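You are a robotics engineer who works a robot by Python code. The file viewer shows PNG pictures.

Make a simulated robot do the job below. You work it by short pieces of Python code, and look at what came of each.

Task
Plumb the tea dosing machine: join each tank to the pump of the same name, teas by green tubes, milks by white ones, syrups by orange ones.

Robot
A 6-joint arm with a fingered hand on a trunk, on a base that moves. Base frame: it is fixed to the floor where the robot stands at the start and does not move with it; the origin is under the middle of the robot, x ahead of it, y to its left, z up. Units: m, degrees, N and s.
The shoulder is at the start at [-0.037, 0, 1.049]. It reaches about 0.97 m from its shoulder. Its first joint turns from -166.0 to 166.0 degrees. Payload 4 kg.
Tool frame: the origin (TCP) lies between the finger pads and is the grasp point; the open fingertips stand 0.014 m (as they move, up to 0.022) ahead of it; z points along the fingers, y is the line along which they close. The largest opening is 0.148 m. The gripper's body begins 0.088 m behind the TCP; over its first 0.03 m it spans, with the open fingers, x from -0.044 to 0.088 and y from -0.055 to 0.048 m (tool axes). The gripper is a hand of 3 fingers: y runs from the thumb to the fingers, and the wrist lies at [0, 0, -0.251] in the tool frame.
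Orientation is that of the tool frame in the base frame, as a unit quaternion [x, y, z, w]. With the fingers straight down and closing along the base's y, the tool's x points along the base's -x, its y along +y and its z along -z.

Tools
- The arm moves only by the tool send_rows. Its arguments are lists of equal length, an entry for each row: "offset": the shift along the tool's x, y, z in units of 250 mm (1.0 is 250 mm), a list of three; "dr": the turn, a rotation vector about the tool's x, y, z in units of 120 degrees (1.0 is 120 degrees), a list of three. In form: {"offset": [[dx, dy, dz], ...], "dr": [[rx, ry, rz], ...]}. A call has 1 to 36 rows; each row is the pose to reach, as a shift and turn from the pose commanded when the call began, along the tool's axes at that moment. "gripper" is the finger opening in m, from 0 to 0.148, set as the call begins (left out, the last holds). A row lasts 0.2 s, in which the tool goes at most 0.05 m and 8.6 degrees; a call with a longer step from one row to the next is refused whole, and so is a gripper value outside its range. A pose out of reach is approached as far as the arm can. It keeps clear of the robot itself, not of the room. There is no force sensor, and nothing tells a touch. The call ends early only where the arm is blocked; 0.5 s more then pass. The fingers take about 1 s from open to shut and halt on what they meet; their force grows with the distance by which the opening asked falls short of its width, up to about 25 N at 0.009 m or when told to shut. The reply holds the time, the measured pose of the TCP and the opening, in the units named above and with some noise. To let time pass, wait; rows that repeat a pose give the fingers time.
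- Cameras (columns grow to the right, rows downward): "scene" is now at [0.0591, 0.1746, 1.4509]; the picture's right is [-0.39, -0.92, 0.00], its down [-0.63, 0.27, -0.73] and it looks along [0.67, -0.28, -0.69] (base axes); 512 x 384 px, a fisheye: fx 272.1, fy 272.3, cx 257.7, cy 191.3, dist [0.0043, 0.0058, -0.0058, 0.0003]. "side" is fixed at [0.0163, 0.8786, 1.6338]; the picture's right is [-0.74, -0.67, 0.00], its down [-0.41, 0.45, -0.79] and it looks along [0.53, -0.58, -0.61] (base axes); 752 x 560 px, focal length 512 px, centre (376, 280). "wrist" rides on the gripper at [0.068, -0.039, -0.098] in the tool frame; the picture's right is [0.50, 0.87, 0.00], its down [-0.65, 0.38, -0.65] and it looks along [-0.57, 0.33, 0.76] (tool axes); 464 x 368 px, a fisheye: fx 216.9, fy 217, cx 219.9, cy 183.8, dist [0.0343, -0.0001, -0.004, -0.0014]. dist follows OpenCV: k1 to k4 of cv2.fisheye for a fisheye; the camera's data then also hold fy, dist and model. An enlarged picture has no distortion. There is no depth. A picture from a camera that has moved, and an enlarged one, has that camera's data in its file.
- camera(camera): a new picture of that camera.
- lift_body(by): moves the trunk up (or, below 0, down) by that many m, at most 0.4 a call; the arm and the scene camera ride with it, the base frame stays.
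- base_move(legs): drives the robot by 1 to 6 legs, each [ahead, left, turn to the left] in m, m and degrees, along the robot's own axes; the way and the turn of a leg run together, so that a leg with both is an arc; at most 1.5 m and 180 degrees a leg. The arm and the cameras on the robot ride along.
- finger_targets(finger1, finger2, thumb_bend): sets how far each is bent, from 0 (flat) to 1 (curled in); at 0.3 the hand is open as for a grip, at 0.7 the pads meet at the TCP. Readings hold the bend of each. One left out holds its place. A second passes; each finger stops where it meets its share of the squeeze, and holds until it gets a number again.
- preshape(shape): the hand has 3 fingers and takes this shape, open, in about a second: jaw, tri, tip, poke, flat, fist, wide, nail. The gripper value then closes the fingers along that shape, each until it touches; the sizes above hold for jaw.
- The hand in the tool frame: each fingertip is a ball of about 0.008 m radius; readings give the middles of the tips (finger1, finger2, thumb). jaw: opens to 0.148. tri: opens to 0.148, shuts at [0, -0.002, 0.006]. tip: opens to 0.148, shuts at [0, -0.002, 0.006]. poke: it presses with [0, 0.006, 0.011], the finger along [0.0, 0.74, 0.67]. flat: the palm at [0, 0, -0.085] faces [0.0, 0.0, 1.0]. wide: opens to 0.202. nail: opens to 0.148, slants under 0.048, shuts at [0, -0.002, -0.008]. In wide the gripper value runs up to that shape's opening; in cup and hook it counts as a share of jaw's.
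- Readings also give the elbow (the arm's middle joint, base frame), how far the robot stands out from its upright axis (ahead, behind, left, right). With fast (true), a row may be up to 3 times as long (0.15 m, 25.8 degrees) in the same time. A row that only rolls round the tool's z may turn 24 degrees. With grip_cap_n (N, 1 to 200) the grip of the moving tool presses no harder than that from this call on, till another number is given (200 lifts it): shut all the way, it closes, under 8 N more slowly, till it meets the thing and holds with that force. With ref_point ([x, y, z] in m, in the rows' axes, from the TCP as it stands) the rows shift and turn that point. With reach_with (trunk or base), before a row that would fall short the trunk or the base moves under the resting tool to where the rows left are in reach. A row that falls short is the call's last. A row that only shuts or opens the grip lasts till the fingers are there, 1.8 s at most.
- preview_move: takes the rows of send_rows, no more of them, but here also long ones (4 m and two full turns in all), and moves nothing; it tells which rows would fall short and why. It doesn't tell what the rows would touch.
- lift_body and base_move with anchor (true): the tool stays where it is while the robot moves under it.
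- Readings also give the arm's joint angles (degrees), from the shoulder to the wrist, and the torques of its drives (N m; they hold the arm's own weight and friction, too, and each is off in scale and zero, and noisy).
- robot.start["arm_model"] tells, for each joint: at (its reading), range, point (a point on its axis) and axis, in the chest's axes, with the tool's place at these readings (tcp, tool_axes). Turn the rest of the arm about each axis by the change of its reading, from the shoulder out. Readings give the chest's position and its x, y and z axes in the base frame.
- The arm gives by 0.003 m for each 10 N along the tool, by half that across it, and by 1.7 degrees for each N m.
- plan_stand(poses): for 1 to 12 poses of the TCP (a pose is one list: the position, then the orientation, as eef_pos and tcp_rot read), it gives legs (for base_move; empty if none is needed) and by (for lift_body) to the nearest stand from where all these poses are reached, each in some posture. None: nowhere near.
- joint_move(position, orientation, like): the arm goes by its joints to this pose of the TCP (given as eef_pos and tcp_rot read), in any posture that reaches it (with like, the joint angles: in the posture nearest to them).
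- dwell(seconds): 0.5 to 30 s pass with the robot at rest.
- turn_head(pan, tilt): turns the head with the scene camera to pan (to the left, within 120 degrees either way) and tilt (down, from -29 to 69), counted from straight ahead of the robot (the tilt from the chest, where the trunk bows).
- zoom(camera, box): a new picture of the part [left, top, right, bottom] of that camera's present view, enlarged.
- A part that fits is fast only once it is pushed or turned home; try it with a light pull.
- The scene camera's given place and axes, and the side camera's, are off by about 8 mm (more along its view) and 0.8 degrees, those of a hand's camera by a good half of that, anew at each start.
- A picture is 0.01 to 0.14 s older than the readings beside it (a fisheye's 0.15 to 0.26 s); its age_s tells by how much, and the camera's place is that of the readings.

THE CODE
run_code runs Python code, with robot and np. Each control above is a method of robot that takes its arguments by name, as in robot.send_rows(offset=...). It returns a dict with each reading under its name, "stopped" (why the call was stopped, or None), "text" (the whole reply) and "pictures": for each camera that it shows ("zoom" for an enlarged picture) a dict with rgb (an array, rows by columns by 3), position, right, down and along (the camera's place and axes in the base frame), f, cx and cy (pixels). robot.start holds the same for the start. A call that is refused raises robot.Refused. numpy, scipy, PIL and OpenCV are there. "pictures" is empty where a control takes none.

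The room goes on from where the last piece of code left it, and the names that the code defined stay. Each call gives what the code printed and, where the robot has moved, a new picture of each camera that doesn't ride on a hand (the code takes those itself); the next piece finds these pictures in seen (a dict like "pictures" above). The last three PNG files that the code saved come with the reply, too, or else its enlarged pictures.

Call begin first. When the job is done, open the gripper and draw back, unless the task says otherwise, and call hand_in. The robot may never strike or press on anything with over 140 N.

Request:
begin()

```text
The code runs in /workdir/runs/start0.
time_s: 0.0
eef_pos: [0.2744, -0.2096, 1.1435]
tcp_rot: [0.001, 1.0, -0.001, 0.001]
width: 0.1479
shape: jaw
bend: [0.3, 0.3, 0.3]
fingertips: [[0.0711, 0.0408, 0.0062], [-0.0713, 0.041, 0.0061], [-0.0005, -0.0816, 0.0057]]
joint angles: [40.5, -9.6, 0.0, 102.5, 6.8, 79.2, -131.3]
joint torques: [1.21, -7.45, -0.44, -6.92, -0.01, 0.16, -0.01]
elbow: [0.0101, 0.0153, 1.4226]
trunk travel left (down, up): [-0.2, 0.117]
robot x, y, heading: [0.0023, 0.0011, 0.3]
stands out: [0.358, 0.309, 0.359, 0.3]
chest position: [-0.0671, -0.0001, 1.0539]
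chest axes: [[0.9839, 0.0, -0.1789], [0.0, 1.0, 0.0], [0.1789, 0.0, 0.9839]]
head pan, tilt: [-23.1, 43.5]
at 0 s; pictures: scene, side
```

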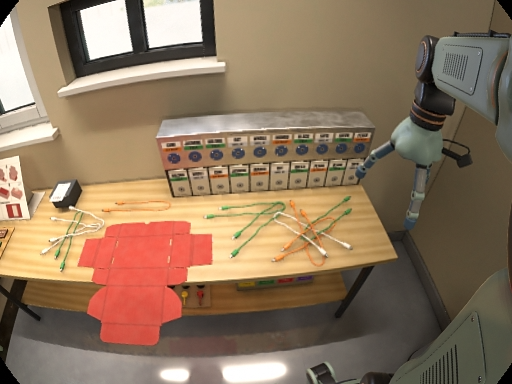

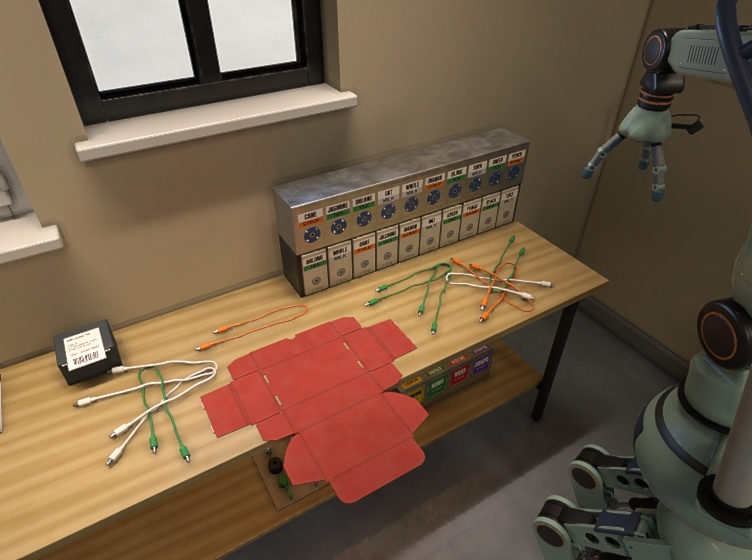

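```python
print(robot.start.keys())
print(robot.start['arm_model'])
from PIL import Image
import os
print(os.getcwd())
r=robot.zoom(camera='side',box=[265,120,545,330])
Image.fromarray(r['pictures']['zoom']['rgb']).save('a.png')
print({k:v for k,v in r['pictures']['zoom'].items() if k!='rgb'}, r['pictures']['zoom']['rgb'].shape)
r=robot.zoom(camera='scene',box=[150,100,270,200])
Image.fromarray(r['pictures']['zoom']['rgb']).save('b.png')
r=robot.zoom(camera='scene',box=[260,100,380,200])
Image.fromarray(r['pictures']['zoom']['rgb']).save('c.png')
print({k:v for k,v in r['pictures']['zoom'].items() if k!='rgb'}, r['pictures']['zoom']['rgb'].shape)
print(r['text'])
```

```text
dict_keys(['stopped', 'text', 'time_s', 'eef_pos', 'tcp_rot', 'width', 'shape', 'bend', 'fingertips', 'joint angles', 'joint torques', 'elbow', 'trunk travel left (down, up)', 'robot x, y, heading', 'stands out', 'chest position', 'chest axes', 'head pan, tilt', 'pictures', 'arm_model'])
{'at': [40.48, -9.55, 0.0, 102.52, 6.8, 79.21, -131.3], 'range': [[-164.0, 164.0], [-84.0, 118.0], [0.0, 0.0], [2.0, 147.0], [-164.0, 164.0], [-115.0, 115.0], [-172.0, 172.0]], 'point': [[0.03, 0.0, -0.1675], [0.03, 0.0, 0.0], [0.0158, 0.0121, 0.1108], [0.0113, 0.016, 0.3755], [0.0968, -0.057, 0.4078], [0.2753, -0.2093, 0.3956], [0.2878, -0.2093, 0.3267]], 'axis': [[0.0, 0.0, -1.0], [0.6492, 0.7607, 0.0], [0.0, 0.0, 0.0], [0.6492, 0.7607, 0.0], [0.7596, -0.6483, -0.0517], [0.6493, 0.7513, 0.1183], [0.1793, -0.0001, -0.9838]], 'slides': [False, False, False, False, False, False, False], 'tcp': [0.3203, -0.2094, 0.149], 'tool_axes': [[-0.9838, -0.0001, -0.1793], [0.0, 1.0, -0.0001], [0.1793, -0.0001, -0.9838]]}
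/workdir/runs/start0
{'position': array([0.0163, 0.8786, 1.6338]), 'right': array([-0.738 , -0.6748,  0.    ]), 'down': array([-0.4121,  0.4507, -0.7919]), 'along': array([ 0.5343, -0.5844, -0.6107]), 'f': 1365.9, 'cx': 298.7, 'cy': 426.7, 'age_s': 0.086} (560, 752, 3)
{'position': array([0.0591, 0.1746, 1.4509]), 'right': array([-0.3926, -0.9197,  0.    ]), 'down': array([-0.6326,  0.2701, -0.7259]), 'along': array([ 0.6676, -0.285 , -0.6878]), 'f': 1036.6, 'cx': -9.1, 'cy': 432.4, 'age_s': 0.252} (512, 512, 3)
3.81 times; it has an f, cx and cy of its own
at 0 s; pictures: a.png, b.png, c.png
```

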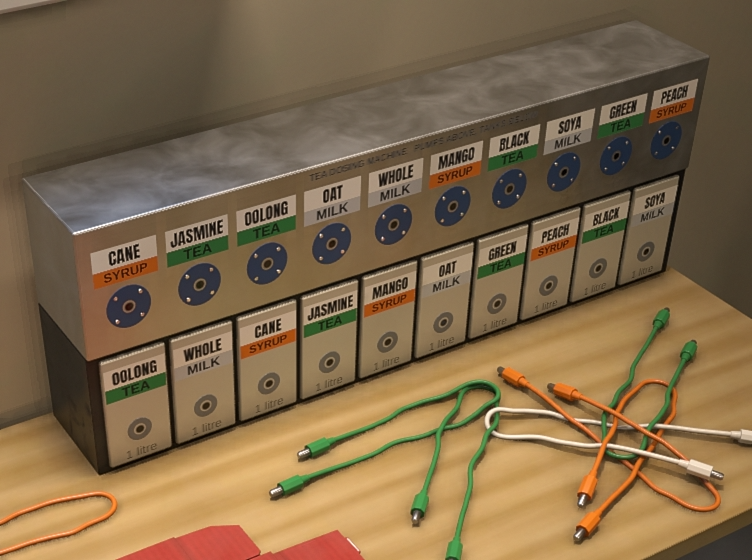

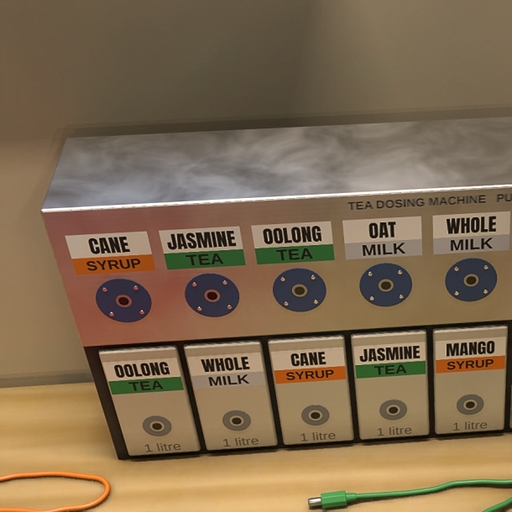

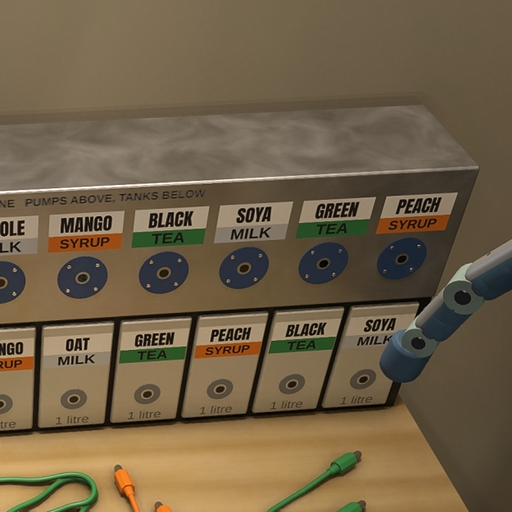

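```python
def save(rgb,n): Image.fromarray(rgb).save(n)
r=robot.zoom(camera='side',box=[350,210,570,350]); save(r['pictures']['zoom']['rgb'],'a.png')
r=robot.zoom(camera='side',box=[50,290,330,490]); save(r['pictures']['zoom']['rgb'],'b.png')
r=robot.zoom(camera='scene',box=[195,170,365,290]); save(r['pictures']['zoom']['rgb'],'c.png')
```

```text
at 0 s; pictures: a.png, b.png, c.png
```

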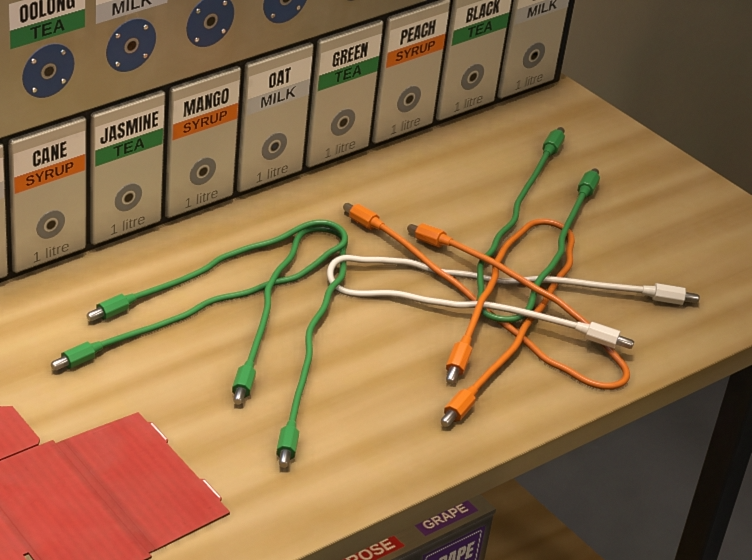

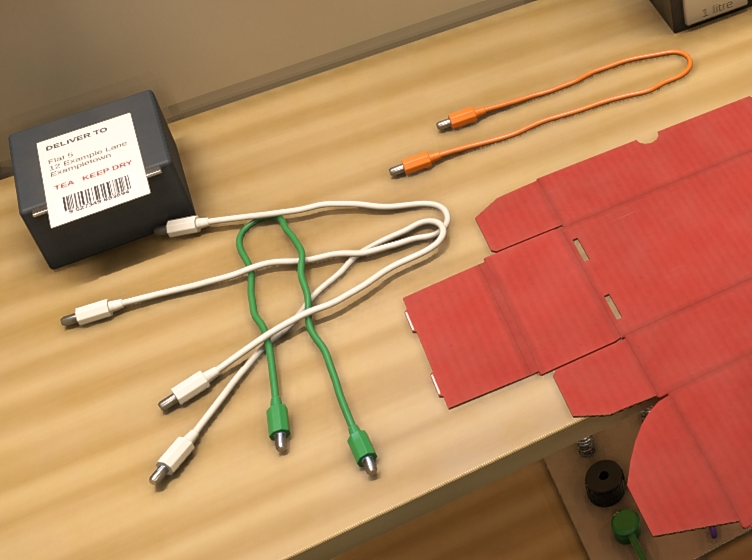

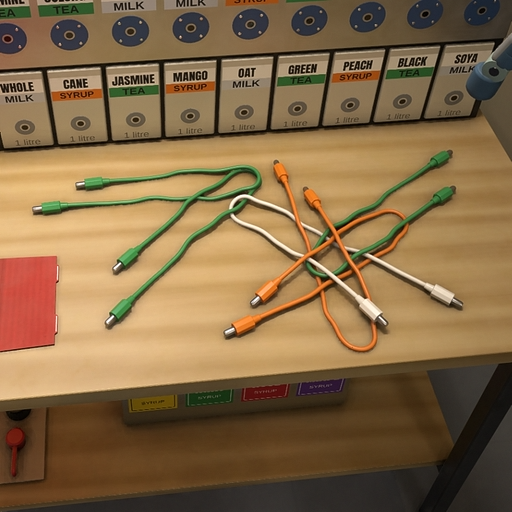

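```python
import cv2, time
from scipy.spatial.transform import Rotation as Rot
np.set_printoptions(precision=4,suppress=True,linewidth=150)
def camR(p): return np.array([p['right'],p['down'],p['along']],float).T
def ray(p,uv):
    uv=np.array(uv,float)
    if p.get('dist') is not None and p.get('model','')!='pinhole':
        K=np.array([[p['f'],0,p['cx']],[0,p.get('fy',p['f']),p['cy']],[0,0,1]])
        xy=cv2.fisheye.undistortPoints(uv.reshape(1,1,2),K,np.array(p['dist'],float)).ravel()
    else: xy=[(uv[0]-p['cx'])/p['f'],(uv[1]-p['cy'])/p['f']]
    d=camR(p)@np.array([xy[0],xy[1],1.]); return np.array(p['position'],float),d/np.linalg.norm(d)
def proj(p,X):
    X=np.atleast_2d(np.array(X,float)); c=(X-p['position'])@camR(p)
    if p.get('dist') is not None:
        r=np.hypot(c[:,0],c[:,1])+1e-12; th=np.arctan2(r,c[:,2]); k=p['dist']
        td=th*(1+k[0]*th**2+k[1]*th**4+k[2]*th**6+k[3]*th**8)
        o=np.c_[p['f']*td*c[:,0]/r+p['cx'],p.get('fy',p['f'])*td*c[:,1]/r+p['cy']]
    else: o=np.c_[p['f']*c[:,0]/c[:,2]+p['cx'],p['f']*c[:,1]/c[:,2]+p['cy']]
    return o[0] if len(o)==1 else o
def tri(rays):
    A=np.zeros((3,3));b=np.zeros(3)
    for o,d in rays:
        M=np.eye(3)-np.outer(d,d);A+=M;b+=M@o
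    X=np.linalg.solve(A,b)
    return X,np.array([np.linalg.norm(np.cross(X-o,d)) for o,d in rays])
def onz(p,uv,z):
    o,d=ray(p,uv); return o+d*(z-o[2])/d[2]
def Z(cam,box,n=None):
    p=robot.zoom(camera=cam,box=[int(b) for b in box])['pictures']['zoom']
    if n: save(p['rgb'],n)
    return p
print({k:v for k,v in robot.start['pictures']['scene'].items() if k!='rgb'})
s1=Z('side',[265,120,545,330]); b1=Z('scene',[150,100,270,200]); c1=Z('scene',[260,100,380,200])
for n,a,pp,b in [('P0',(129,305),b1,(123,300)),('P4',(393,224),b1,(470,280)),('P5',(452,206),c1,(82,277)),('P9',(666,140),c1,(401,259)),('T0',(140,428),b1,(156,426)),('T4',(387,341),b1,(469,404)),('T9',(645,251),c1,(364,379))]:
    print(n,*tri([ray(s1,a),ray(pp,b)]))
s2=Z('side',[350,210,570,350]); c2=Z('scene',[195,170,365,290])
for n,a,b in [('g1',(112,306),(94,183)),('g2',(78,355),(51,208)),('g3',(243,380),(127,258)),('g4',(288,440),(120,310)),('g5',(553,142),(440,158)),('w',(668,294),(442,294)),('w2',(602,334),(370,310)),('o',(462,403),(243,325))]:
    print(n,*tri([ray(s2,a),ray(c2,b)]))
```

```text
{'position': array([0.0591, 0.1746, 1.4509]), 'right': array([-0.3926, -0.9197,  0.    ]), 'down': array([-0.6326,  0.2701, -0.7259]), 'along': array([ 0.6676, -0.285 , -0.6878]), 'f': 272.1, 'cx': 257.7, 'cy': 191.3, 'fy': 272.3, 'dist': array([ 0.0043,  0.0058, -0.0058,  0.0003]), 'model': 'fisheye', 'age_s': 0.252}
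P0 [0.9058 0.1481 0.8897] [0.015 0.015]
P4 [ 0.8144 -0.1541  0.8891] [0.0165 0.0165]
P5 [ 0.7935 -0.2322  0.8875] [0.0164 0.0164]
P9 [ 0.7007 -0.5357  0.8876] [0.0183 0.0183]
T0 [0.902  0.1495 0.7383] [0.0155 0.0155]
T4 [ 0.8098 -0.1506  0.7401] [0.017 0.017]
T9 [ 0.6963 -0.5298  0.7386] [0.0191 0.0191]
g1 [0.7747 0.0086 0.698 ] [0.0162 0.0162]
g2 [0.7514 0.0764 0.6998] [0.0157 0.0157]
g3 [0.6292 0.0129 0.7048] [0.0153 0.0153]
g4 [0.5576 0.0476 0.7092] [0.0148 0.0148]
g5 [ 0.6232 -0.4565  0.7056] [0.0179 0.0179]
w [ 0.4242 -0.3032  0.7198] [0.0154 0.0154]
w2 [ 0.4355 -0.2105  0.7262] [0.0154 0.0154]
o [ 0.4791 -0.0723  0.7165] [0.0146 0.0146]
at 0 s; pictures: 010_zoom.png, 011_zoom.png, 012_zoom.png
```

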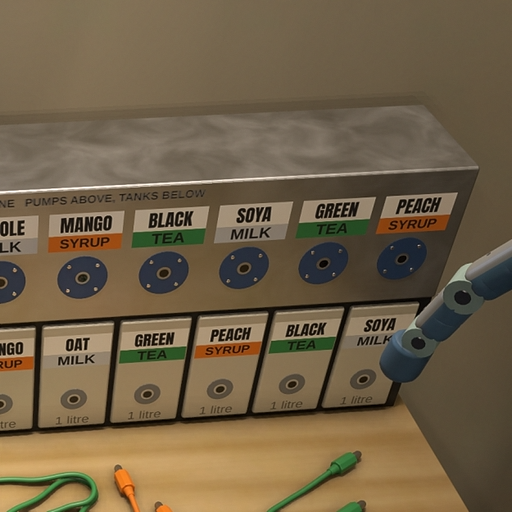

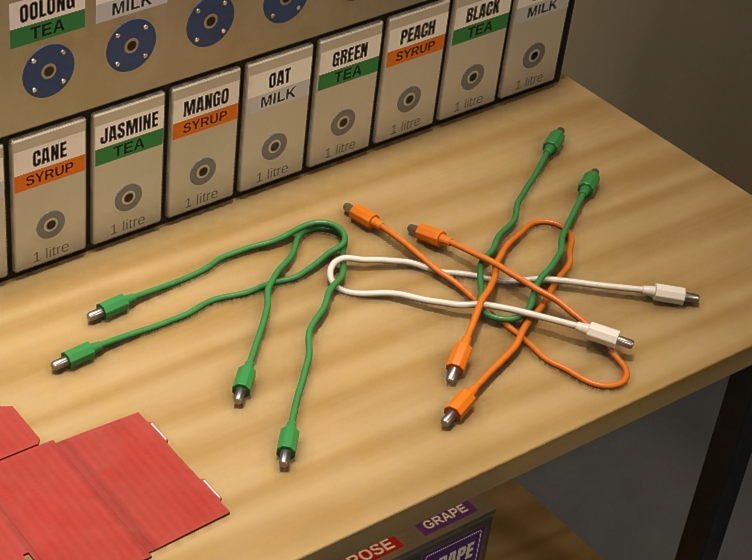

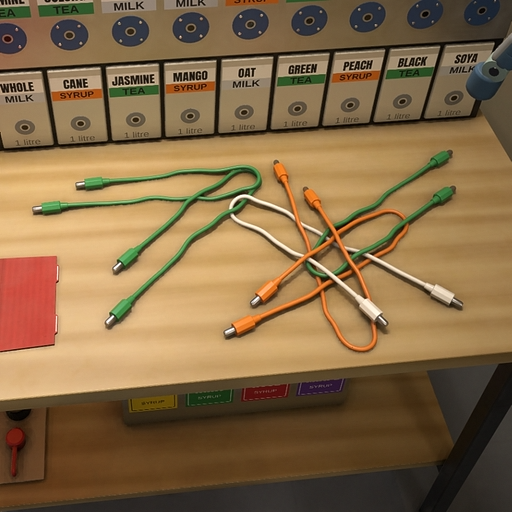

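```python
r=robot.camera(camera='wrist'); print(r['text']); p=r['pictures']['wrist']; save(p['rgb'],'a.png')
print({k:v for k,v in p.items() if k!='rgb'})
print(r.keys())
Z('side',[560,0,752,220],'b.png');Z('scene',[340,20,512,240],'c.png');
```

```text
taken
{'position': array([ 0.2063, -0.2488,  1.2409]), 'right': array([-0.4992,  0.8665,  0.0004]), 'down': array([0.6552, 0.3771, 0.6546]), 'along': array([ 0.5671,  0.327 , -0.756 ]), 'f': 216.9, 'cx': 219.9, 'cy': 183.8, 'fy': 217.0, 'dist': array([ 0.0343, -0.0001, -0.004 , -0.0014]), 'model': 'fisheye', 'age_s': 0.205}
dict_keys(['stopped', 'text', 'taken', 'pictures'])
at 0 s; pictures: a.png, b.png, c.png
```

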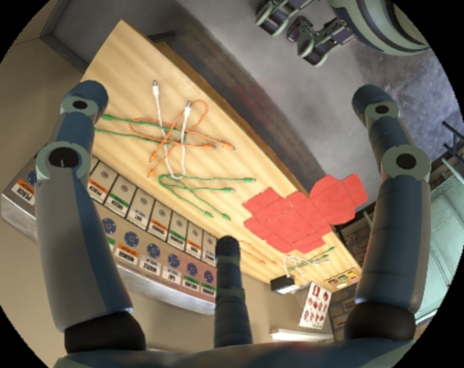

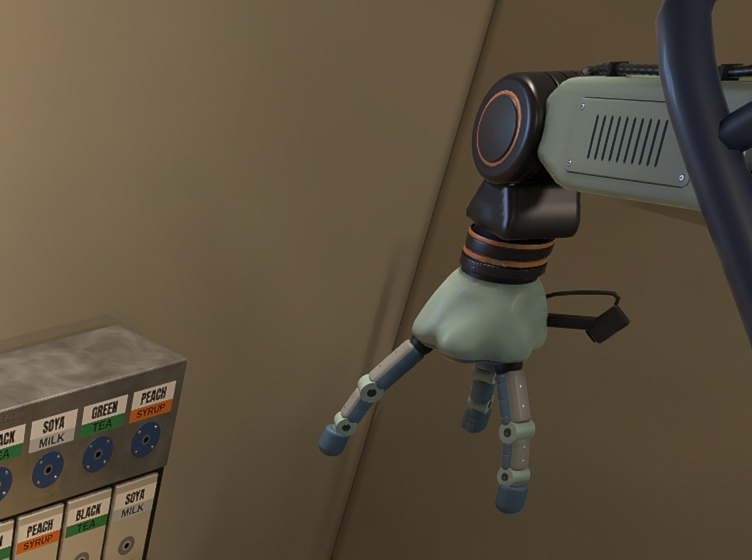

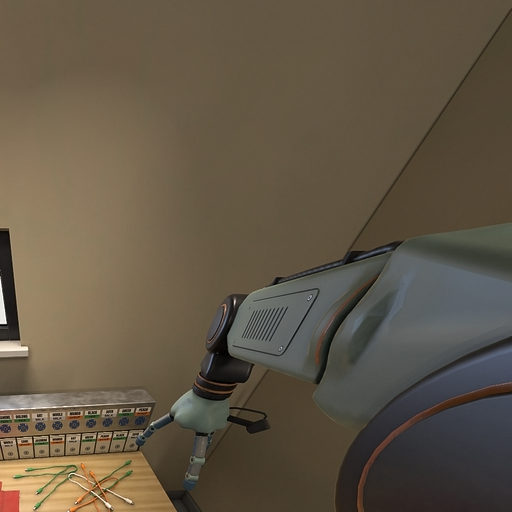

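```python
def hold(g=None,n=1,**k):
    kw=dict(offset=[[0,0,0]]*n,dr=[[0,0,0]]*n); 
    if g is not None: kw['gripper']=g
    kw.update(k)
    return robot.send_rows(**kw)
for g in [0.1,0.06,0.04,0.03,0.02,0.014,0.0]:
    r=hold(g); print(g,r['width'],r['bend'],r['fingertips'],r['time_s'])
    if g==0.014: Z('side',[590,100,700,200],'a.png'); save(robot.camera(camera='wrist')['pictures']['wrist']['rgb'],'b.png')
print(r['text'])
for sh in ['tri','tip','nail']:
    r=robot.preshape(shape=sh)
    for g in [0.06,0.04,0.03,0.02,0.014,0.0]:
        r=hold(g); print(sh,g,r['width'],r['bend'],r['fingertips'],r['time_s'])
        if g==0.014 and sh=='nail': Z('side',[590,100,700,200],'c.png')
```

```text
0.1 0.0988 [0.43, 0.43, 0.44] [[0.0496, 0.0292, 0.0063], [-0.0498, 0.0289, 0.0062], [0.0, -0.0578, 0.0058]] 1.6
0.06 0.0559 [0.55, 0.55, 0.55] [[0.0313, 0.0175, 0.0063], [-0.0303, 0.0187, 0.0063], [0.0002, -0.0365, 0.0049]] 3.1
0.04 0.0388 [0.62, 0.62, 0.6] [[0.0209, 0.0121, 0.0052], [-0.0211, 0.0117, 0.005], [0.0005, -0.0244, 0.0052]] 4.2
0.03 0.03 [0.62, 0.62, 0.62] [[0.019, 0.0122, 0.0051], [-0.0191, 0.0111, 0.0057], [0.0, -0.0224, 0.0056]] 5.0
0.02 0.0195 [0.66, 0.66, 0.64] [[0.0129, 0.0081, 0.0052], [-0.0132, 0.0072, 0.0045], [-0.0002, -0.0167, 0.0051]] 6.2
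0.014 0.0148 [0.71, 0.71, 0.66] [[0.0074, 0.0045, 0.0019], [-0.0073, 0.0041, 0.003], [0.0007, -0.0101, 0.0027]] 7.0
0.0 0.0 [0.7, 0.7, 0.7] [[0.0051, 0.0034, 0.0056], [-0.0044, 0.0039, 0.0063], [0.0002, -0.0064, 0.0056]] 8.2
time_s: 8.2
eef_pos: [0.2744, -0.2096, 1.1435]
tcp_rot: [0.001, 1.0, -0.001, 0.001]
width: 0.0
shape: jaw
bend: [0.7, 0.7, 0.7]
fingertips: [[0.0051, 0.0034, 0.0056], [-0.0044, 0.0039, 0.0063], [0.0002, -0.0064, 0.0056]]
joint angles: [40.5, -9.6, 0.0, 102.5, 6.8, 79.2, -131.3]
joint torques: [1.22, -7.54, -0.45, -7.05, -0.01, 0.17, 0.01]
elbow: [0.0101, 0.0153, 1.4226]
joints allow a turn about the tool's z of: [300.0, -40.0]
trunk travel left (down, up): [-0.2, 0.117]
robot x, y, heading: [0.0023, 0.0011, 0.3]
stands out: [0.33, 0.309, 0.359, 0.269]
chest position: [-0.0671, -0.0001, 1.0539]
chest axes: [[0.9839, 0.0, -0.1789], [0.0, 1.0, 0.0], [0.1789, 0.0, 0.9839]]
head pan, tilt: [-23.1, 43.5]
tri 0.06 0.0567 [0.57, 0.57, 0.54] [[0.0284, 0.016, 0.0046], [-0.0289, 0.017, 0.0054], [0.0006, -0.0371, 0.0059]] 11.1
tri 0.04 0.0386 [0.6, 0.6, 0.6] [[0.0233, 0.0129, 0.006], [-0.0228, 0.0132, 0.0062], [0.0002, -0.0267, 0.0066]] 12.4
tri 0.03 0.0288 [0.63, 0.63, 0.62] [[0.0185, 0.0114, 0.0045], [-0.0183, 0.0108, 0.0046], [0.0002, -0.0221, 0.0051]] 13.5
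tri 0.02 0.0202 [0.67, 0.67, 0.65] [[0.0127, 0.0073, 0.0036], [-0.0136, 0.0069, 0.0036], [-0.0004, -0.0156, 0.0047]] 14.4
tri 0.014 0.0148 [0.68, 0.68, 0.66] [[0.0104, 0.0065, 0.0053], [-0.011, 0.0054, 0.0051], [-0.0001, -0.014, 0.0055]] 15.5
tri 0.0 0.0001 [0.71, 0.71, 0.7] [[0.0052, 0.0033, 0.0064], [-0.0042, 0.0029, 0.0057], [0.0001, -0.0067, 0.0051]] 16.6
tip 0.06 0.06 [0.54, 0.54, 0.54] [[0.0329, 0.019, 0.0056], [-0.0333, 0.0196, 0.0061], [0.0003, -0.038, 0.0058]] 19.7
tip 0.04 0.0386 [0.6, 0.6, 0.6] [[0.0232, 0.0135, 0.0053], [-0.0232, 0.0126, 0.0054], [-0.0005, -0.0268, 0.006]] 21.0
tip 0.03 0.03 [0.62, 0.62, 0.61] [[0.0206, 0.0106, 0.0067], [-0.0193, 0.0106, 0.0061], [0.0, -0.0227, 0.0055]] 22.0
tip 0.02 0.0191 [0.68, 0.68, 0.65] [[0.0125, 0.0068, 0.004], [-0.0124, 0.0064, 0.0041], [0.0003, -0.0145, 0.0053]] 22.9
tip 0.014 0.0136 [0.67, 0.67, 0.66] [[0.0115, 0.0071, 0.0062], [-0.0118, 0.0069, 0.0059], [0.0004, -0.015, 0.0064]] 24.2
tip 0.0 0.0 [0.71, 0.71, 0.7] [[0.0047, 0.0027, 0.0055], [-0.0042, 0.0032, 0.0062], [0.0003, -0.0062, 0.0059]] 25.3
nail 0.06 0.0592 [0.57, 0.57, 0.48] [[0.0297, 0.0178, -0.0005], [-0.0304, 0.018, -0.0003], [-0.0004, -0.0366, 0.0013]] 28.4
nail 0.04 0.04 [0.64, 0.64, 0.52] [[0.0242, 0.0139, -0.0085], [-0.0236, 0.014, -0.0083], [0.0, -0.0278, -0.0072]] 29.9
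nail 0.03 0.0286 [0.68, 0.68, 0.55] [[0.0189, 0.0109, -0.0085], [-0.0189, 0.0113, -0.0085], [0.0003, -0.0222, -0.0083]] 31.1
nail 0.02 0.0204 [0.7, 0.7, 0.58] [[0.0152, 0.0089, -0.008], [-0.0144, 0.0085, -0.0076], [-0.0005, -0.0178, -0.0092]] 32.3
nail 0.014 0.0145 [0.73, 0.73, 0.6] [[0.011, 0.0073, -0.0106], [-0.0108, 0.0067, -0.0094], [-0.0004, -0.0142, -0.0099]] 33.4
nail 0.0 0.0002 [0.75, 0.75, 0.64] [[0.0058, 0.0031, -0.0098], [-0.0058, 0.0038, -0.0077], [-0.0001, -0.0052, -0.0084]] 34.5
at 35 s; pictures: scene, side, a.png, b.png, c.png
```

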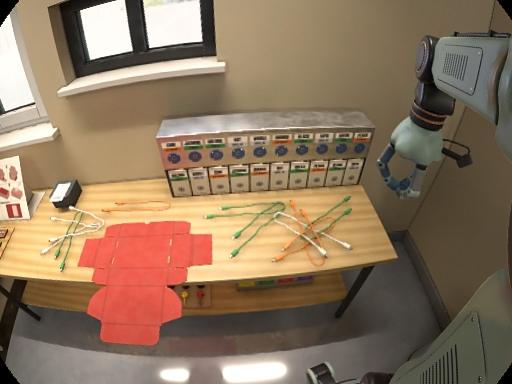

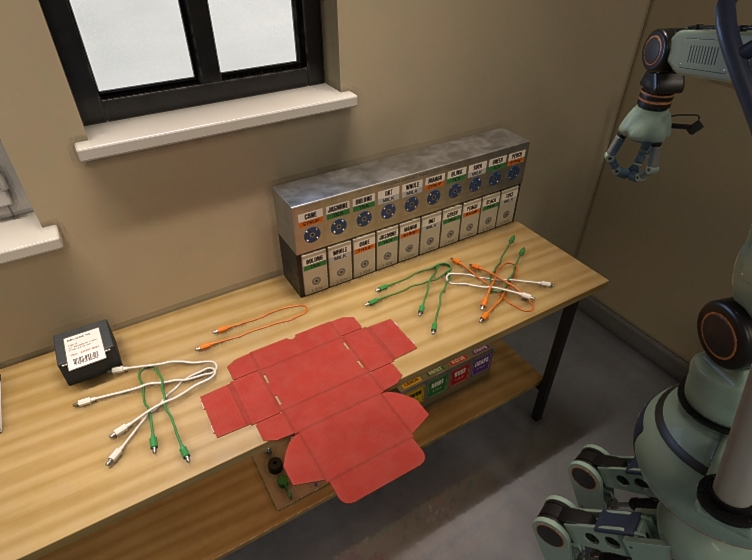

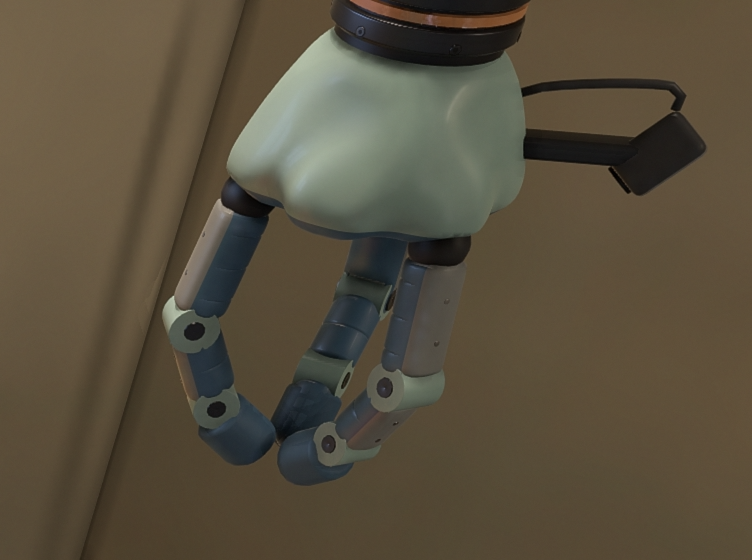

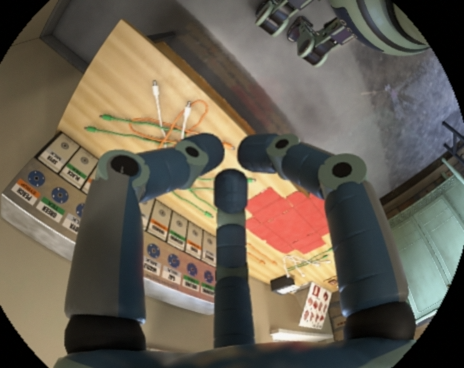

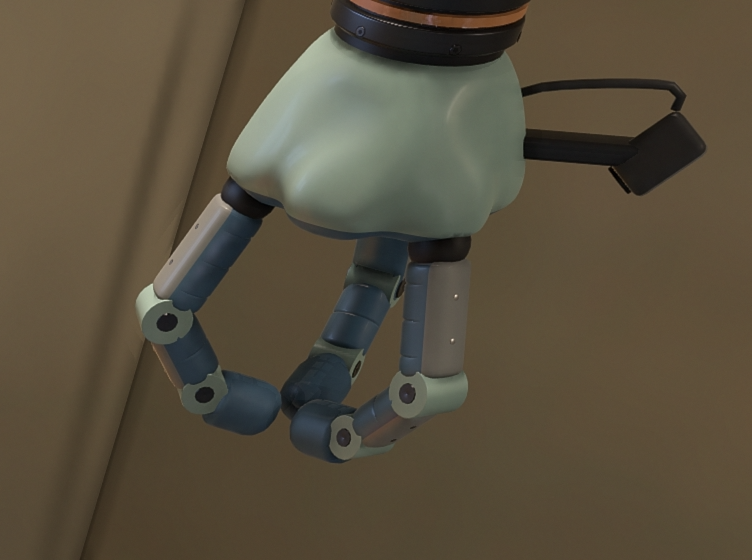

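```python
r=robot.preshape(shape='jaw')
S={'r':r}
def upd(r):
    if 'eef_pos' in r: S['r']=r
    if r.get('stopped'): print('STOPPED',r['stopped'])
    return r
def pose():
    r=S['r']; return np.array(r['eef_pos'],float),Rot.from_quat(r['tcp_rot']).as_matrix()
sc=robot.start['pictures']['scene']; sd=robot.start['pictures']['side']
for n,uv in [('front right',(397,257)),('back right',(362,184)),('front left',(0,277)),('front mid',(200,279)),('card front',(130,344)),('leftheap',(70,240)),('box',(65,200)),('orange',(135,207))]:
    print(n,onz(sc,uv,0.70))
for n,uv in [('front right',(608,281)),('back right',(520,222)),('front left',(100,528)),('card front',(350,503)),('leftheap',(150,410)),('box',(85,370)),('orange',(255,322))]:
    print(n,onz(sd,uv,0.70))
print(r['text'])
```

```text
front right [ 0.2898 -0.4535  0.7   ]
back right [ 0.6523 -0.5717  0.7   ]
front left [0.7335 1.0313 0.7   ]
front mid [0.4941 0.184  0.7   ]
card front [0.3502 0.4453 0.7   ]
leftheap [0.8219 0.6542 0.7   ]
box [1.0854 0.7098 0.7   ]
orange [0.8979 0.356  0.7   ]
front right [ 0.3202 -0.4776  0.7   ]
back right [ 0.6857 -0.6003  0.7   ]
front left [0.7043 0.8762 0.7   ]
card front [0.3997 0.5327 0.7   ]
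leftheap [0.8853 0.6804 0.7   ]
box [1.1136 0.7269 0.7   ]
orange [0.949  0.3423 0.7   ]
time_s: 35.4
eef_pos: [0.2744, -0.2096, 1.1435]
tcp_rot: [0.001, 1.0, -0.001, 0.001]
width: 0.1385
shape: jaw
bend: [0.33, 0.32, 0.33]
fingertips: [[0.0658, 0.0384, 0.0084], [-0.0678, 0.0379, 0.0073], [-0.0002, -0.0762, 0.0082]]
joint angles: [40.5, -9.6, 0.0, 102.5, 6.8, 79.2, -131.3]
joint torques: [1.24, -7.38, -0.27, -7.0, 0.03, 0.16, 0.0]
elbow: [0.0118, 0.017, 1.4213]
trunk travel left (down, up): [-0.2, 0.117]
robot x, y, heading: [0.0023, 0.0011, 0.3]
stands out: [0.355, 0.309, 0.359, 0.295]
chest position: [-0.0671, -0.0001, 1.0539]
chest axes: [[0.9839, 0.0, -0.1789], [0.0, 1.0, 0.0], [0.1789, 0.0, 0.9839]]
head pan, tilt: [-23.1, 43.5]
at 35 s; pictures: scene, side
```

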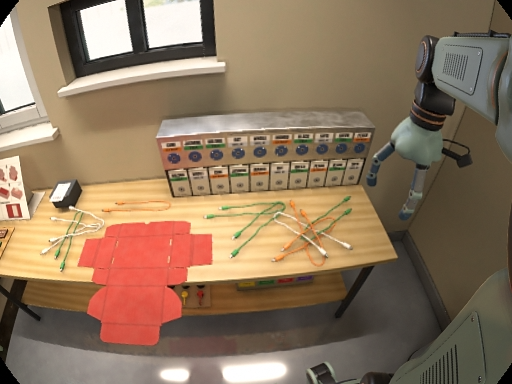

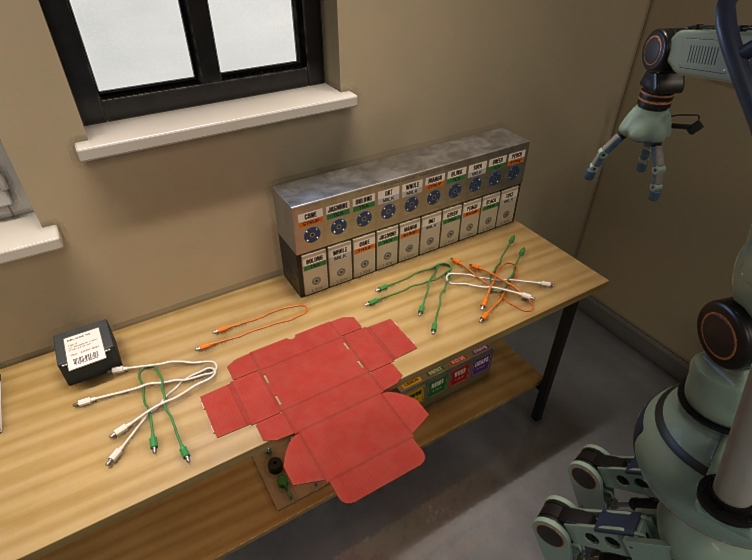

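```python
r=upd(robot.base_move(legs=[[0,0,-16.7]]))
print(r['text'])
r=upd(robot.turn_head(pan=-10,tilt=45))
print(r['text'])
```

```text
time_s: 37.2
eef_pos: [0.2035, -0.2796, 1.1427]
tcp_rot: [0.146, 0.989, 0.0, 0.0]
width: 0.1467
shape: jaw
bend: [0.3, 0.3, 0.31]
fingertips: [[0.0709, 0.0404, 0.006], [-0.0709, 0.0404, 0.0072], [0.0001, -0.0815, 0.0059]]
joint angles: [40.5, -9.5, 0.0, 102.5, 6.8, 79.2, -131.3]
joint torques: [0.96, -7.74, -0.43, -6.85, -0.07, 0.13, 0.06]
elbow: [0.0168, 0.0109, 1.4223]
trunk travel left (down, up): [-0.2, 0.117]
robot x, y, heading: [0.0012, -0.0013, -16.6]
stands out: [0.358, 0.309, 0.358, 0.3]
chest position: [-0.064, 0.0178, 1.0525]
chest axes: [[0.9423, -0.2829, -0.1789], [0.2876, 0.9578, 0.0001], [0.1713, -0.0516, 0.9839]]
head pan, tilt: [-23.1, 43.5]
time_s: 38.3
eef_pos: [0.2035, -0.2795, 1.1428]
tcp_rot: [0.146, 0.989, 0.0, 0.0]
width: 0.1467
shape: jaw
bend: [0.3, 0.3, 0.31]
fingertips: [[0.0709, 0.0404, 0.006], [-0.0709, 0.0404, 0.0072], [0.0001, -0.0815, 0.0059]]
joint angles: [40.5, -9.6, 0.0, 102.5, 6.8, 79.2, -131.3]
joint torques: [1.3, -7.59, -0.34, -7.0, 0.02, 0.15, 0.01]
elbow: [0.0168, 0.0109, 1.4223]
trunk travel left (down, up): [-0.2, 0.117]
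robot x, y, heading: [0.0012, -0.0013, -16.6]
stands out: [0.358, 0.309, 0.348, 0.3]
chest position: [-0.0639, 0.0179, 1.0525]
chest axes: [[0.9422, -0.2832, -0.1789], [0.2879, 0.9577, 0.0], [0.1713, -0.0515, 0.9839]]
head pan, tilt: [-10.1, 44.9]
at 38 s; pictures: scene, side
```

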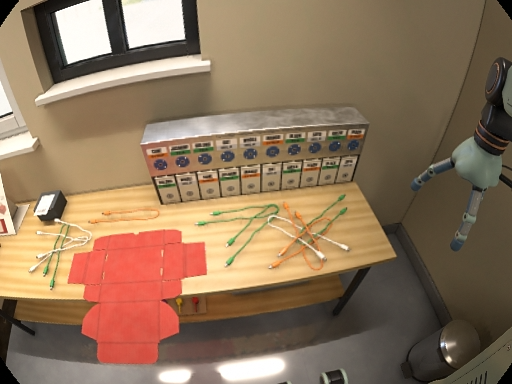

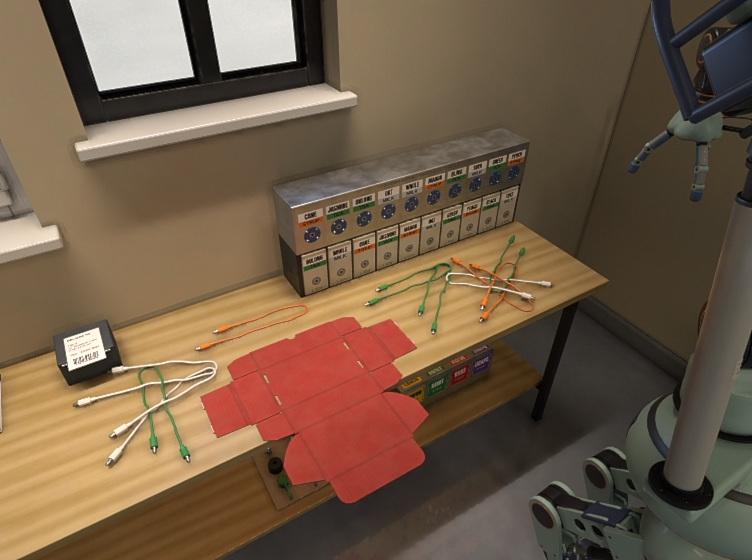

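```python
HD=np.radians(-16.7); RM=Rot.from_euler('z',HD).as_matrix()   # machine-aligned frame -> base
def W(p): return RM@np.array(p,float)
def M(p): return RM.T@np.array(p,float)
def unit(v): v=np.array(v,float); return v/np.linalg.norm(v)
def Rtool(yaw,tilt,front=150.):
    # yaw (deg, machine frame) of forward dir; tilt of tool z from straight down towards forward; front = tool-frame azimuth that faces forward/up
    a=np.radians(yaw);t=np.radians(tilt);h=np.array([np.cos(a),np.sin(a),0]);up=np.array([0,0,1.])
    z=h*np.sin(t)-up*np.cos(t); f=h*np.cos(t)+up*np.sin(t); s=np.cross(z,f)
    b=np.radians(front); ft=np.array([np.cos(b),np.sin(b),0]); zt=np.array([0,0,1.]); st=np.cross(zt,ft)
    return RM@np.c_[f,s,z]@np.c_[ft,st,zt].T
AM=robot.start['arm_model']
def fk_chest(q):
    T=np.eye(4)
    for i in range(7):
        if i==2: continue
        a=unit(AM['axis'][i]);pt=np.array(AM['point'][i]);Ri=Rot.from_rotvec(a*np.radians(q[i]-AM['at'][i])).as_matrix()
        Ti=np.eye(4);Ti[:3,:3]=Ri;Ti[:3,3]=pt-Ri@pt;T=T@Ti
    return T[:3,:3]@AM['tcp']+T[:3,3],T[:3,:3]@np.array(AM['tool_axes']).T
def fk(q,r=None):
    r=r or S['r'];C=np.array(r['chest axes']).T;p,R=fk_chest(q);return C@p+r['chest position'],C@R
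from scipy.optimize import least_squares
IDX=[0,1,3,4,5,6]
def ik(p,R,q0=None,r=None):
    q0=np.array(S['r']['joint angles'] if q0 is None else q0,float)
    def f(x):
        q=np.zeros(7);q[IDX]=x;pp,RR=fk(q,r);return np.r_[pp-p,0.2*Rot.from_matrix(RR@R.T).as_rotvec()]
    s=least_squares(f,q0[IDX],method='lm');q=np.zeros(7);q[IDX]=s.x
    return q,np.linalg.norm(s.fun)
def rows(p0,R0,path):
    off=[(R0.T@(p-p0)/0.25).tolist() for p,R in path]
    dr=[(np.degrees(Rot.from_matrix(R0.T@R).as_rotvec())/120).tolist() for p,R in path]
    return off,dr
def interp(p0,R0,p,R,step,astep):
    rv=Rot.from_matrix(R0.T@R).as_rotvec()
    n=max(1,int(np.ceil(max(np.linalg.norm(p-p0)/step,np.degrees(np.linalg.norm(rv))/astep)-1e-9)))
    return [(p0+(p-p0)*k/n,R0@Rot.from_rotvec(rv*k/n).as_matrix()) for k in range(1,n+1)]
S['cmd']=pose()
def sync(): S['cmd']=pose()
def run_path(path,g=None,**kw):
    i=0
    while i<len(path):
        p0,R0=S['cmd']; ch=[]
        for pr in path[i:i+36]:
            if ch and np.degrees(Rot.from_matrix(R0.T@pr[1]).magnitude())>110: break
            ch.append(pr)
        off,dr=rows(p0,R0,ch);k=dict(offset=off,dr=dr,**kw)
        if g is not None and i==0:k['gripper']=g
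        r=upd(robot.send_rows(**k)); S['cmd']=ch[-1]; i+=len(ch)
        if r.get('stopped'): print(r['text']); sync(); return r
    return r
def err():
    p,R=pose();pc,Rc=S['cmd'];return M(p-pc)*1000,M(np.degrees(Rot.from_matrix(R@Rc.T).as_rotvec()))
def goto(p=None,R=None,step=0.04,astep=7,g=None,**kw):
    p0,R0=S['cmd']; p=p0 if p is None else np.array(p,float); R=R0 if R is None else R
    return run_path(interp(p0,R0,p,R,step,astep),g,**kw)
def gm(pm,R=None,**kw): return goto(W(pm),R,**kw)
def rel(dm,**kw): return goto(S['cmd'][0]+W(dm),None,**kw)
def st():
    r=S['r'];print('t',r['time_s'],'M',M(r['eef_pos']),'q',r['joint angles'],'w',r['width'],'err',*[np.round(e,2) for e in err()])
def cam(n=None,c='wrist'):
    p=robot.camera(camera=c)['pictures'][c]
    if n: save(p['rgb'],n)
    return p
print(fk(S['r']['joint angles'])[0],pose()[0])
for pm,R in [((0.55,0.1,0.85),Rtool(0,0)),((0.55,0.1,0.85),Rtool(0,35)),((0.79,0.4,0.89),Rtool(0,35)),((0.79,0.4,0.74),Rtool(0,35)),((0.79,-0.31,0.74),Rtool(0,35)),((0.79,0,0.74),Rtool(0,35)),((0.55,0.1,0.71),Rtool(90,35)),((0.55,0.1,0.71),Rtool(150,35)),((0.55,-0.1,0.71),Rtool(-120,35))]:
    print(pm,*ik(W(pm),R))
```

```text
[ 0.2031 -0.2811  1.1423] [ 0.2035 -0.2795  1.1428]
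(0.55, 0.1, 0.85) [-10.1513  36.1129   0.      80.7816  -2.2618  52.9817 -48.6788] 1.3589221285719086e-16
(0.55, 0.1, 0.85) [ -13.149    24.7773    0.      114.4146   68.2754  -10.0091 -118.6676] 3.2118519984899755e-16
(0.79, 0.4, 0.89) [-30.5142  73.3688   0.      12.0852 -26.3958  46.6576 -22.1348] 0.04784854854799769
(0.79, 0.4, 0.74) [-29.2389  84.5717   0.      12.0857 -30.1217  35.7225 -16.5486] 0.05508407859007151
(0.79, -0.31, 0.74) [ 23.6908  83.4636   0.      12.0857  24.5835  39.7677 -95.2952] 0.02373724120633903
(0.79, 0, 0.74) [ -0.1402  65.6132   0.      47.0256  -0.2124  22.0581 -59.7311] 3.8583269432361376e-16
(0.55, 0.1, 0.71) [   4.0343   54.4149    0.       79.3771   48.8595   50.6572 -190.888 ] 1.4736554899193884e-16
(0.55, 0.1, 0.71) [  -2.3376   84.392     0.       12.0843   17.9579  103.1228 -208.2105] 8.201731081378871e-05
(0.55, -0.1, 0.71) [ -2.2236  64.356    0.      55.6007 -30.9291  72.8948  77.657 ] 5.629071647238952e-16
at 38 s; pictures: none, as the robot has not moved
```

```python
gm((0.45,-0.05,1.05),Rtool(0,0)); st()
gm((0.54,0.2,0.85),Rtool(0,0)); st()
p=cam('a.png'); print(S['r']['text'])
print({k:v for k,v in p.items() if k!='rgb'})
```

```text
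t 40.3 M [ 0.4486 -0.0501  1.0518] q [6.5, 8.2, 0.0, 92.9, 1.1, 68.9, -67.1] w 0.1467 err [-1.38 -0.1   1.8 ] [-0.1   0.13  0.18]
t 42.6 M [0.5411 0.2002 0.8499] q [-19.8, 39.1, 0.0, 75.9, -4.3, 55.5, -38.4] w 0.1467 err [ 1.08  0.23 -0.1 ] [-0.1   0.13  0.44]
time_s: 42.6
eef_pos: [0.5758, 0.0363, 0.8499]
tcp_rot: [0.393, 0.92, -0.001, -0.001]
width: 0.1467
shape: jaw
bend: [0.3, 0.3, 0.31]
fingertips: [[0.0709, 0.0404, 0.006], [-0.0709, 0.0404, 0.0072], [0.0001, -0.0815, 0.0059]]
joint angles: [-19.8, 39.1, 0.0, 75.9, -4.3, 55.5, -38.4]
joint torques: [-0.28, -20.4, -0.45, -5.84, 0.14, 0.17, -0.01]
elbow: [0.2718, 0.0104, 1.2666]
joints allow a turn about the tool's z of: [210.0, -130.0]
trunk travel left (down, up): [-0.2, 0.117]
robot x, y, heading: [0.0012, -0.0013, -16.6]
stands out: [0.631, 0.309, 0.347, 0.26]
chest position: [-0.0641, 0.0179, 1.0525]
chest axes: [[0.9423, -0.2832, -0.1787], [0.2879, 0.9577, 0.0001], [0.1711, -0.0516, 0.9839]]
head pan, tilt: [-10.1, 44.9]
{'position': array([0.5  , 0.059, 0.947]), 'right': array([ 0.2828,  0.9592, -0.0024]), 'down': array([ 0.7292, -0.2134,  0.6501]), 'along': array([ 0.6231, -0.1857, -0.7598]), 'f': 216.9, 'cx': 219.9, 'cy': 183.8, 'fy': 217.0, 'dist': array([ 0.0343, -0.0001, -0.004 , -0.0014]), 'model': 'fisheye', 'age_s': 0.219}
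at 43 s; pictures: scene, side, a.png
```

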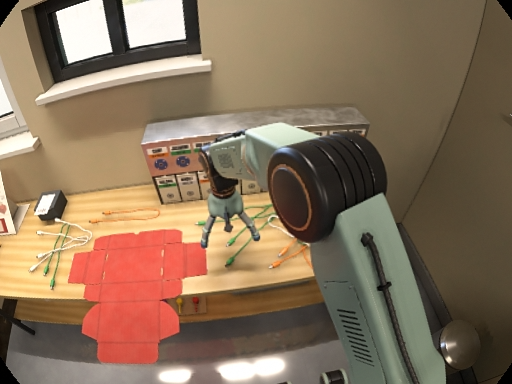

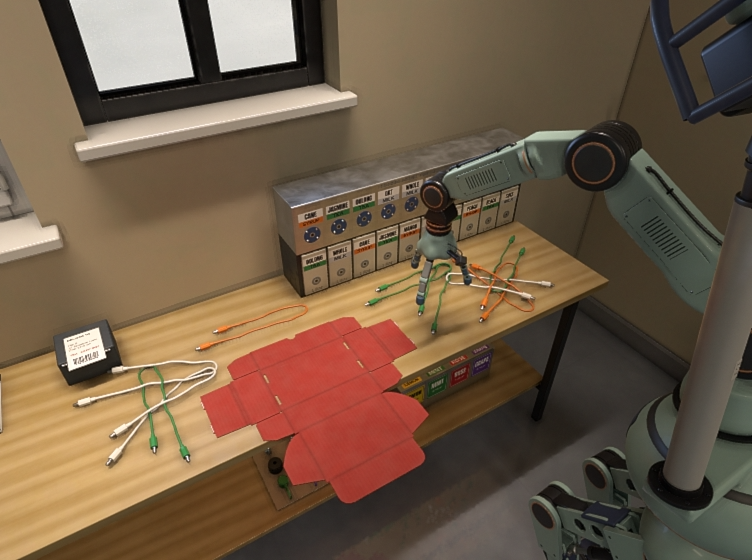

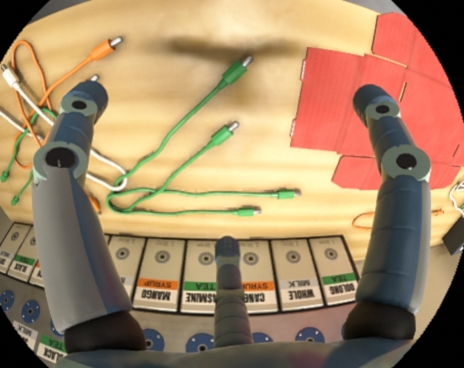

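```python
gm((0.52,0.2,0.78),Rtool(0,0)); hold(n=2); st()
p=cam('a.png')
def ZP(X,half=35,n=None,p=None,c='wrist'):
    p=p or cam(c=c); uv=proj(p,X); h,w=p['rgb'].shape[:2]; hx=half*w/h
    x0=int(round(np.clip(uv[0]-hx,0,w-2*hx)));y0=int(round(np.clip(uv[1]-half,0,h-2*half)))
    return Z(c,[x0,y0,x0+int(2*hx),y0+int(2*half)],n)
z1=ZP(W((0.52,0.206,0.707)),35,'b.png',p)
z2=ZP(W((0.599,0.193,0.707)),31,'c.png',p)
print({k:v for k,v in z1.items() if k!='rgb'},z1['rgb'].shape)
```

```text
t 43.4 M [0.5193 0.2003 0.7797] q [-19.9, 42.8, 0.0, 82.3, -4.9, 45.5, -37.2] w 0.1467 err [-0.75  0.26 -0.3 ] [0.01 0.11 0.44]
{'position': array([0.4792, 0.0641, 0.8784]), 'right': array([0.2826, 0.9592, 0.0003]), 'down': array([ 0.7277, -0.2145,  0.6514]), 'along': array([ 0.6249, -0.1838, -0.7587]), 'f': 1061.7, 'cx': 193.5, 'cy': 543.3, 'age_s': 0.208} (464, 464, 3)
at 44 s; pictures: scene, side, a.png, b.png, c.png
```

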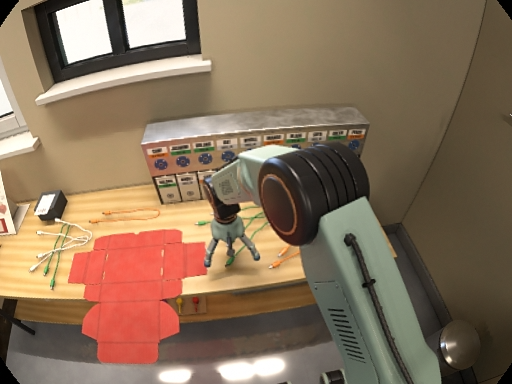

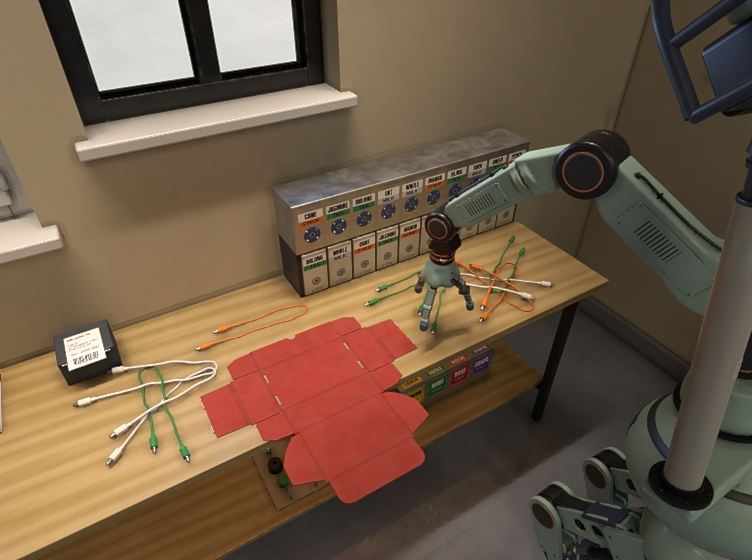

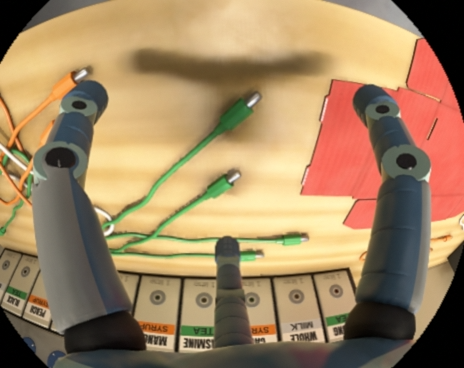

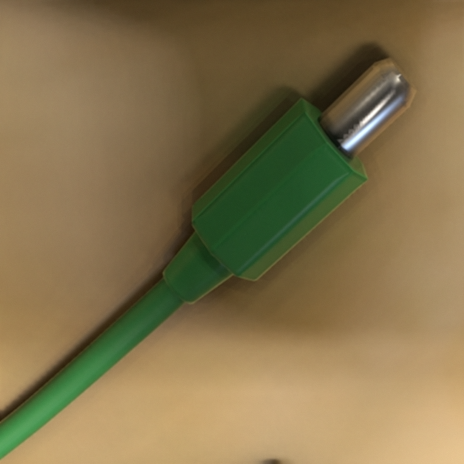

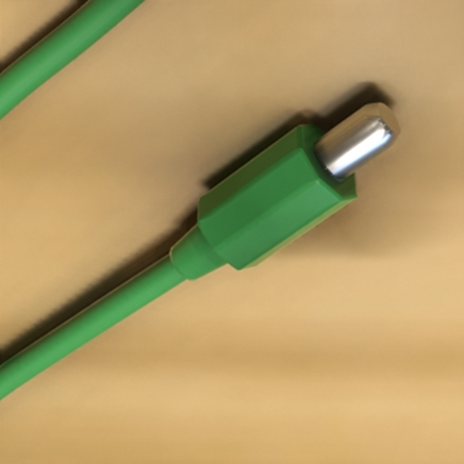

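```python
zplug=[z1,z2]
gm((0.6,0.2,0.85),Rtool(0,10))
gm((0.68,0.16,0.81),Rtool(0,20)); hold(n=2); st()
p=cam('a.png')
FACE=0.825
def port0(row,i): return np.array([FACE,0.405-0.08*i,0.889 if row=='P' else 0.739])
t0=time.time()
z1=ZP(W(port0('T',3)),45,'b.png',p); z2=ZP(W(port0('T',4)),45,'c.png',p)
print(time.time()-t0)
```

```text
t 46.1 M [0.6796 0.1598 0.8101] q [-14.4, 49.5, 0.0, 64.2, -11.9, 37.4, -38.2] w 0.1467 err [-0.37 -0.16  0.1 ] [ 0.06 -0.06  0.19]
1.4809465408325195
at 47 s; pictures: scene, side, a.png, b.png, c.png
```

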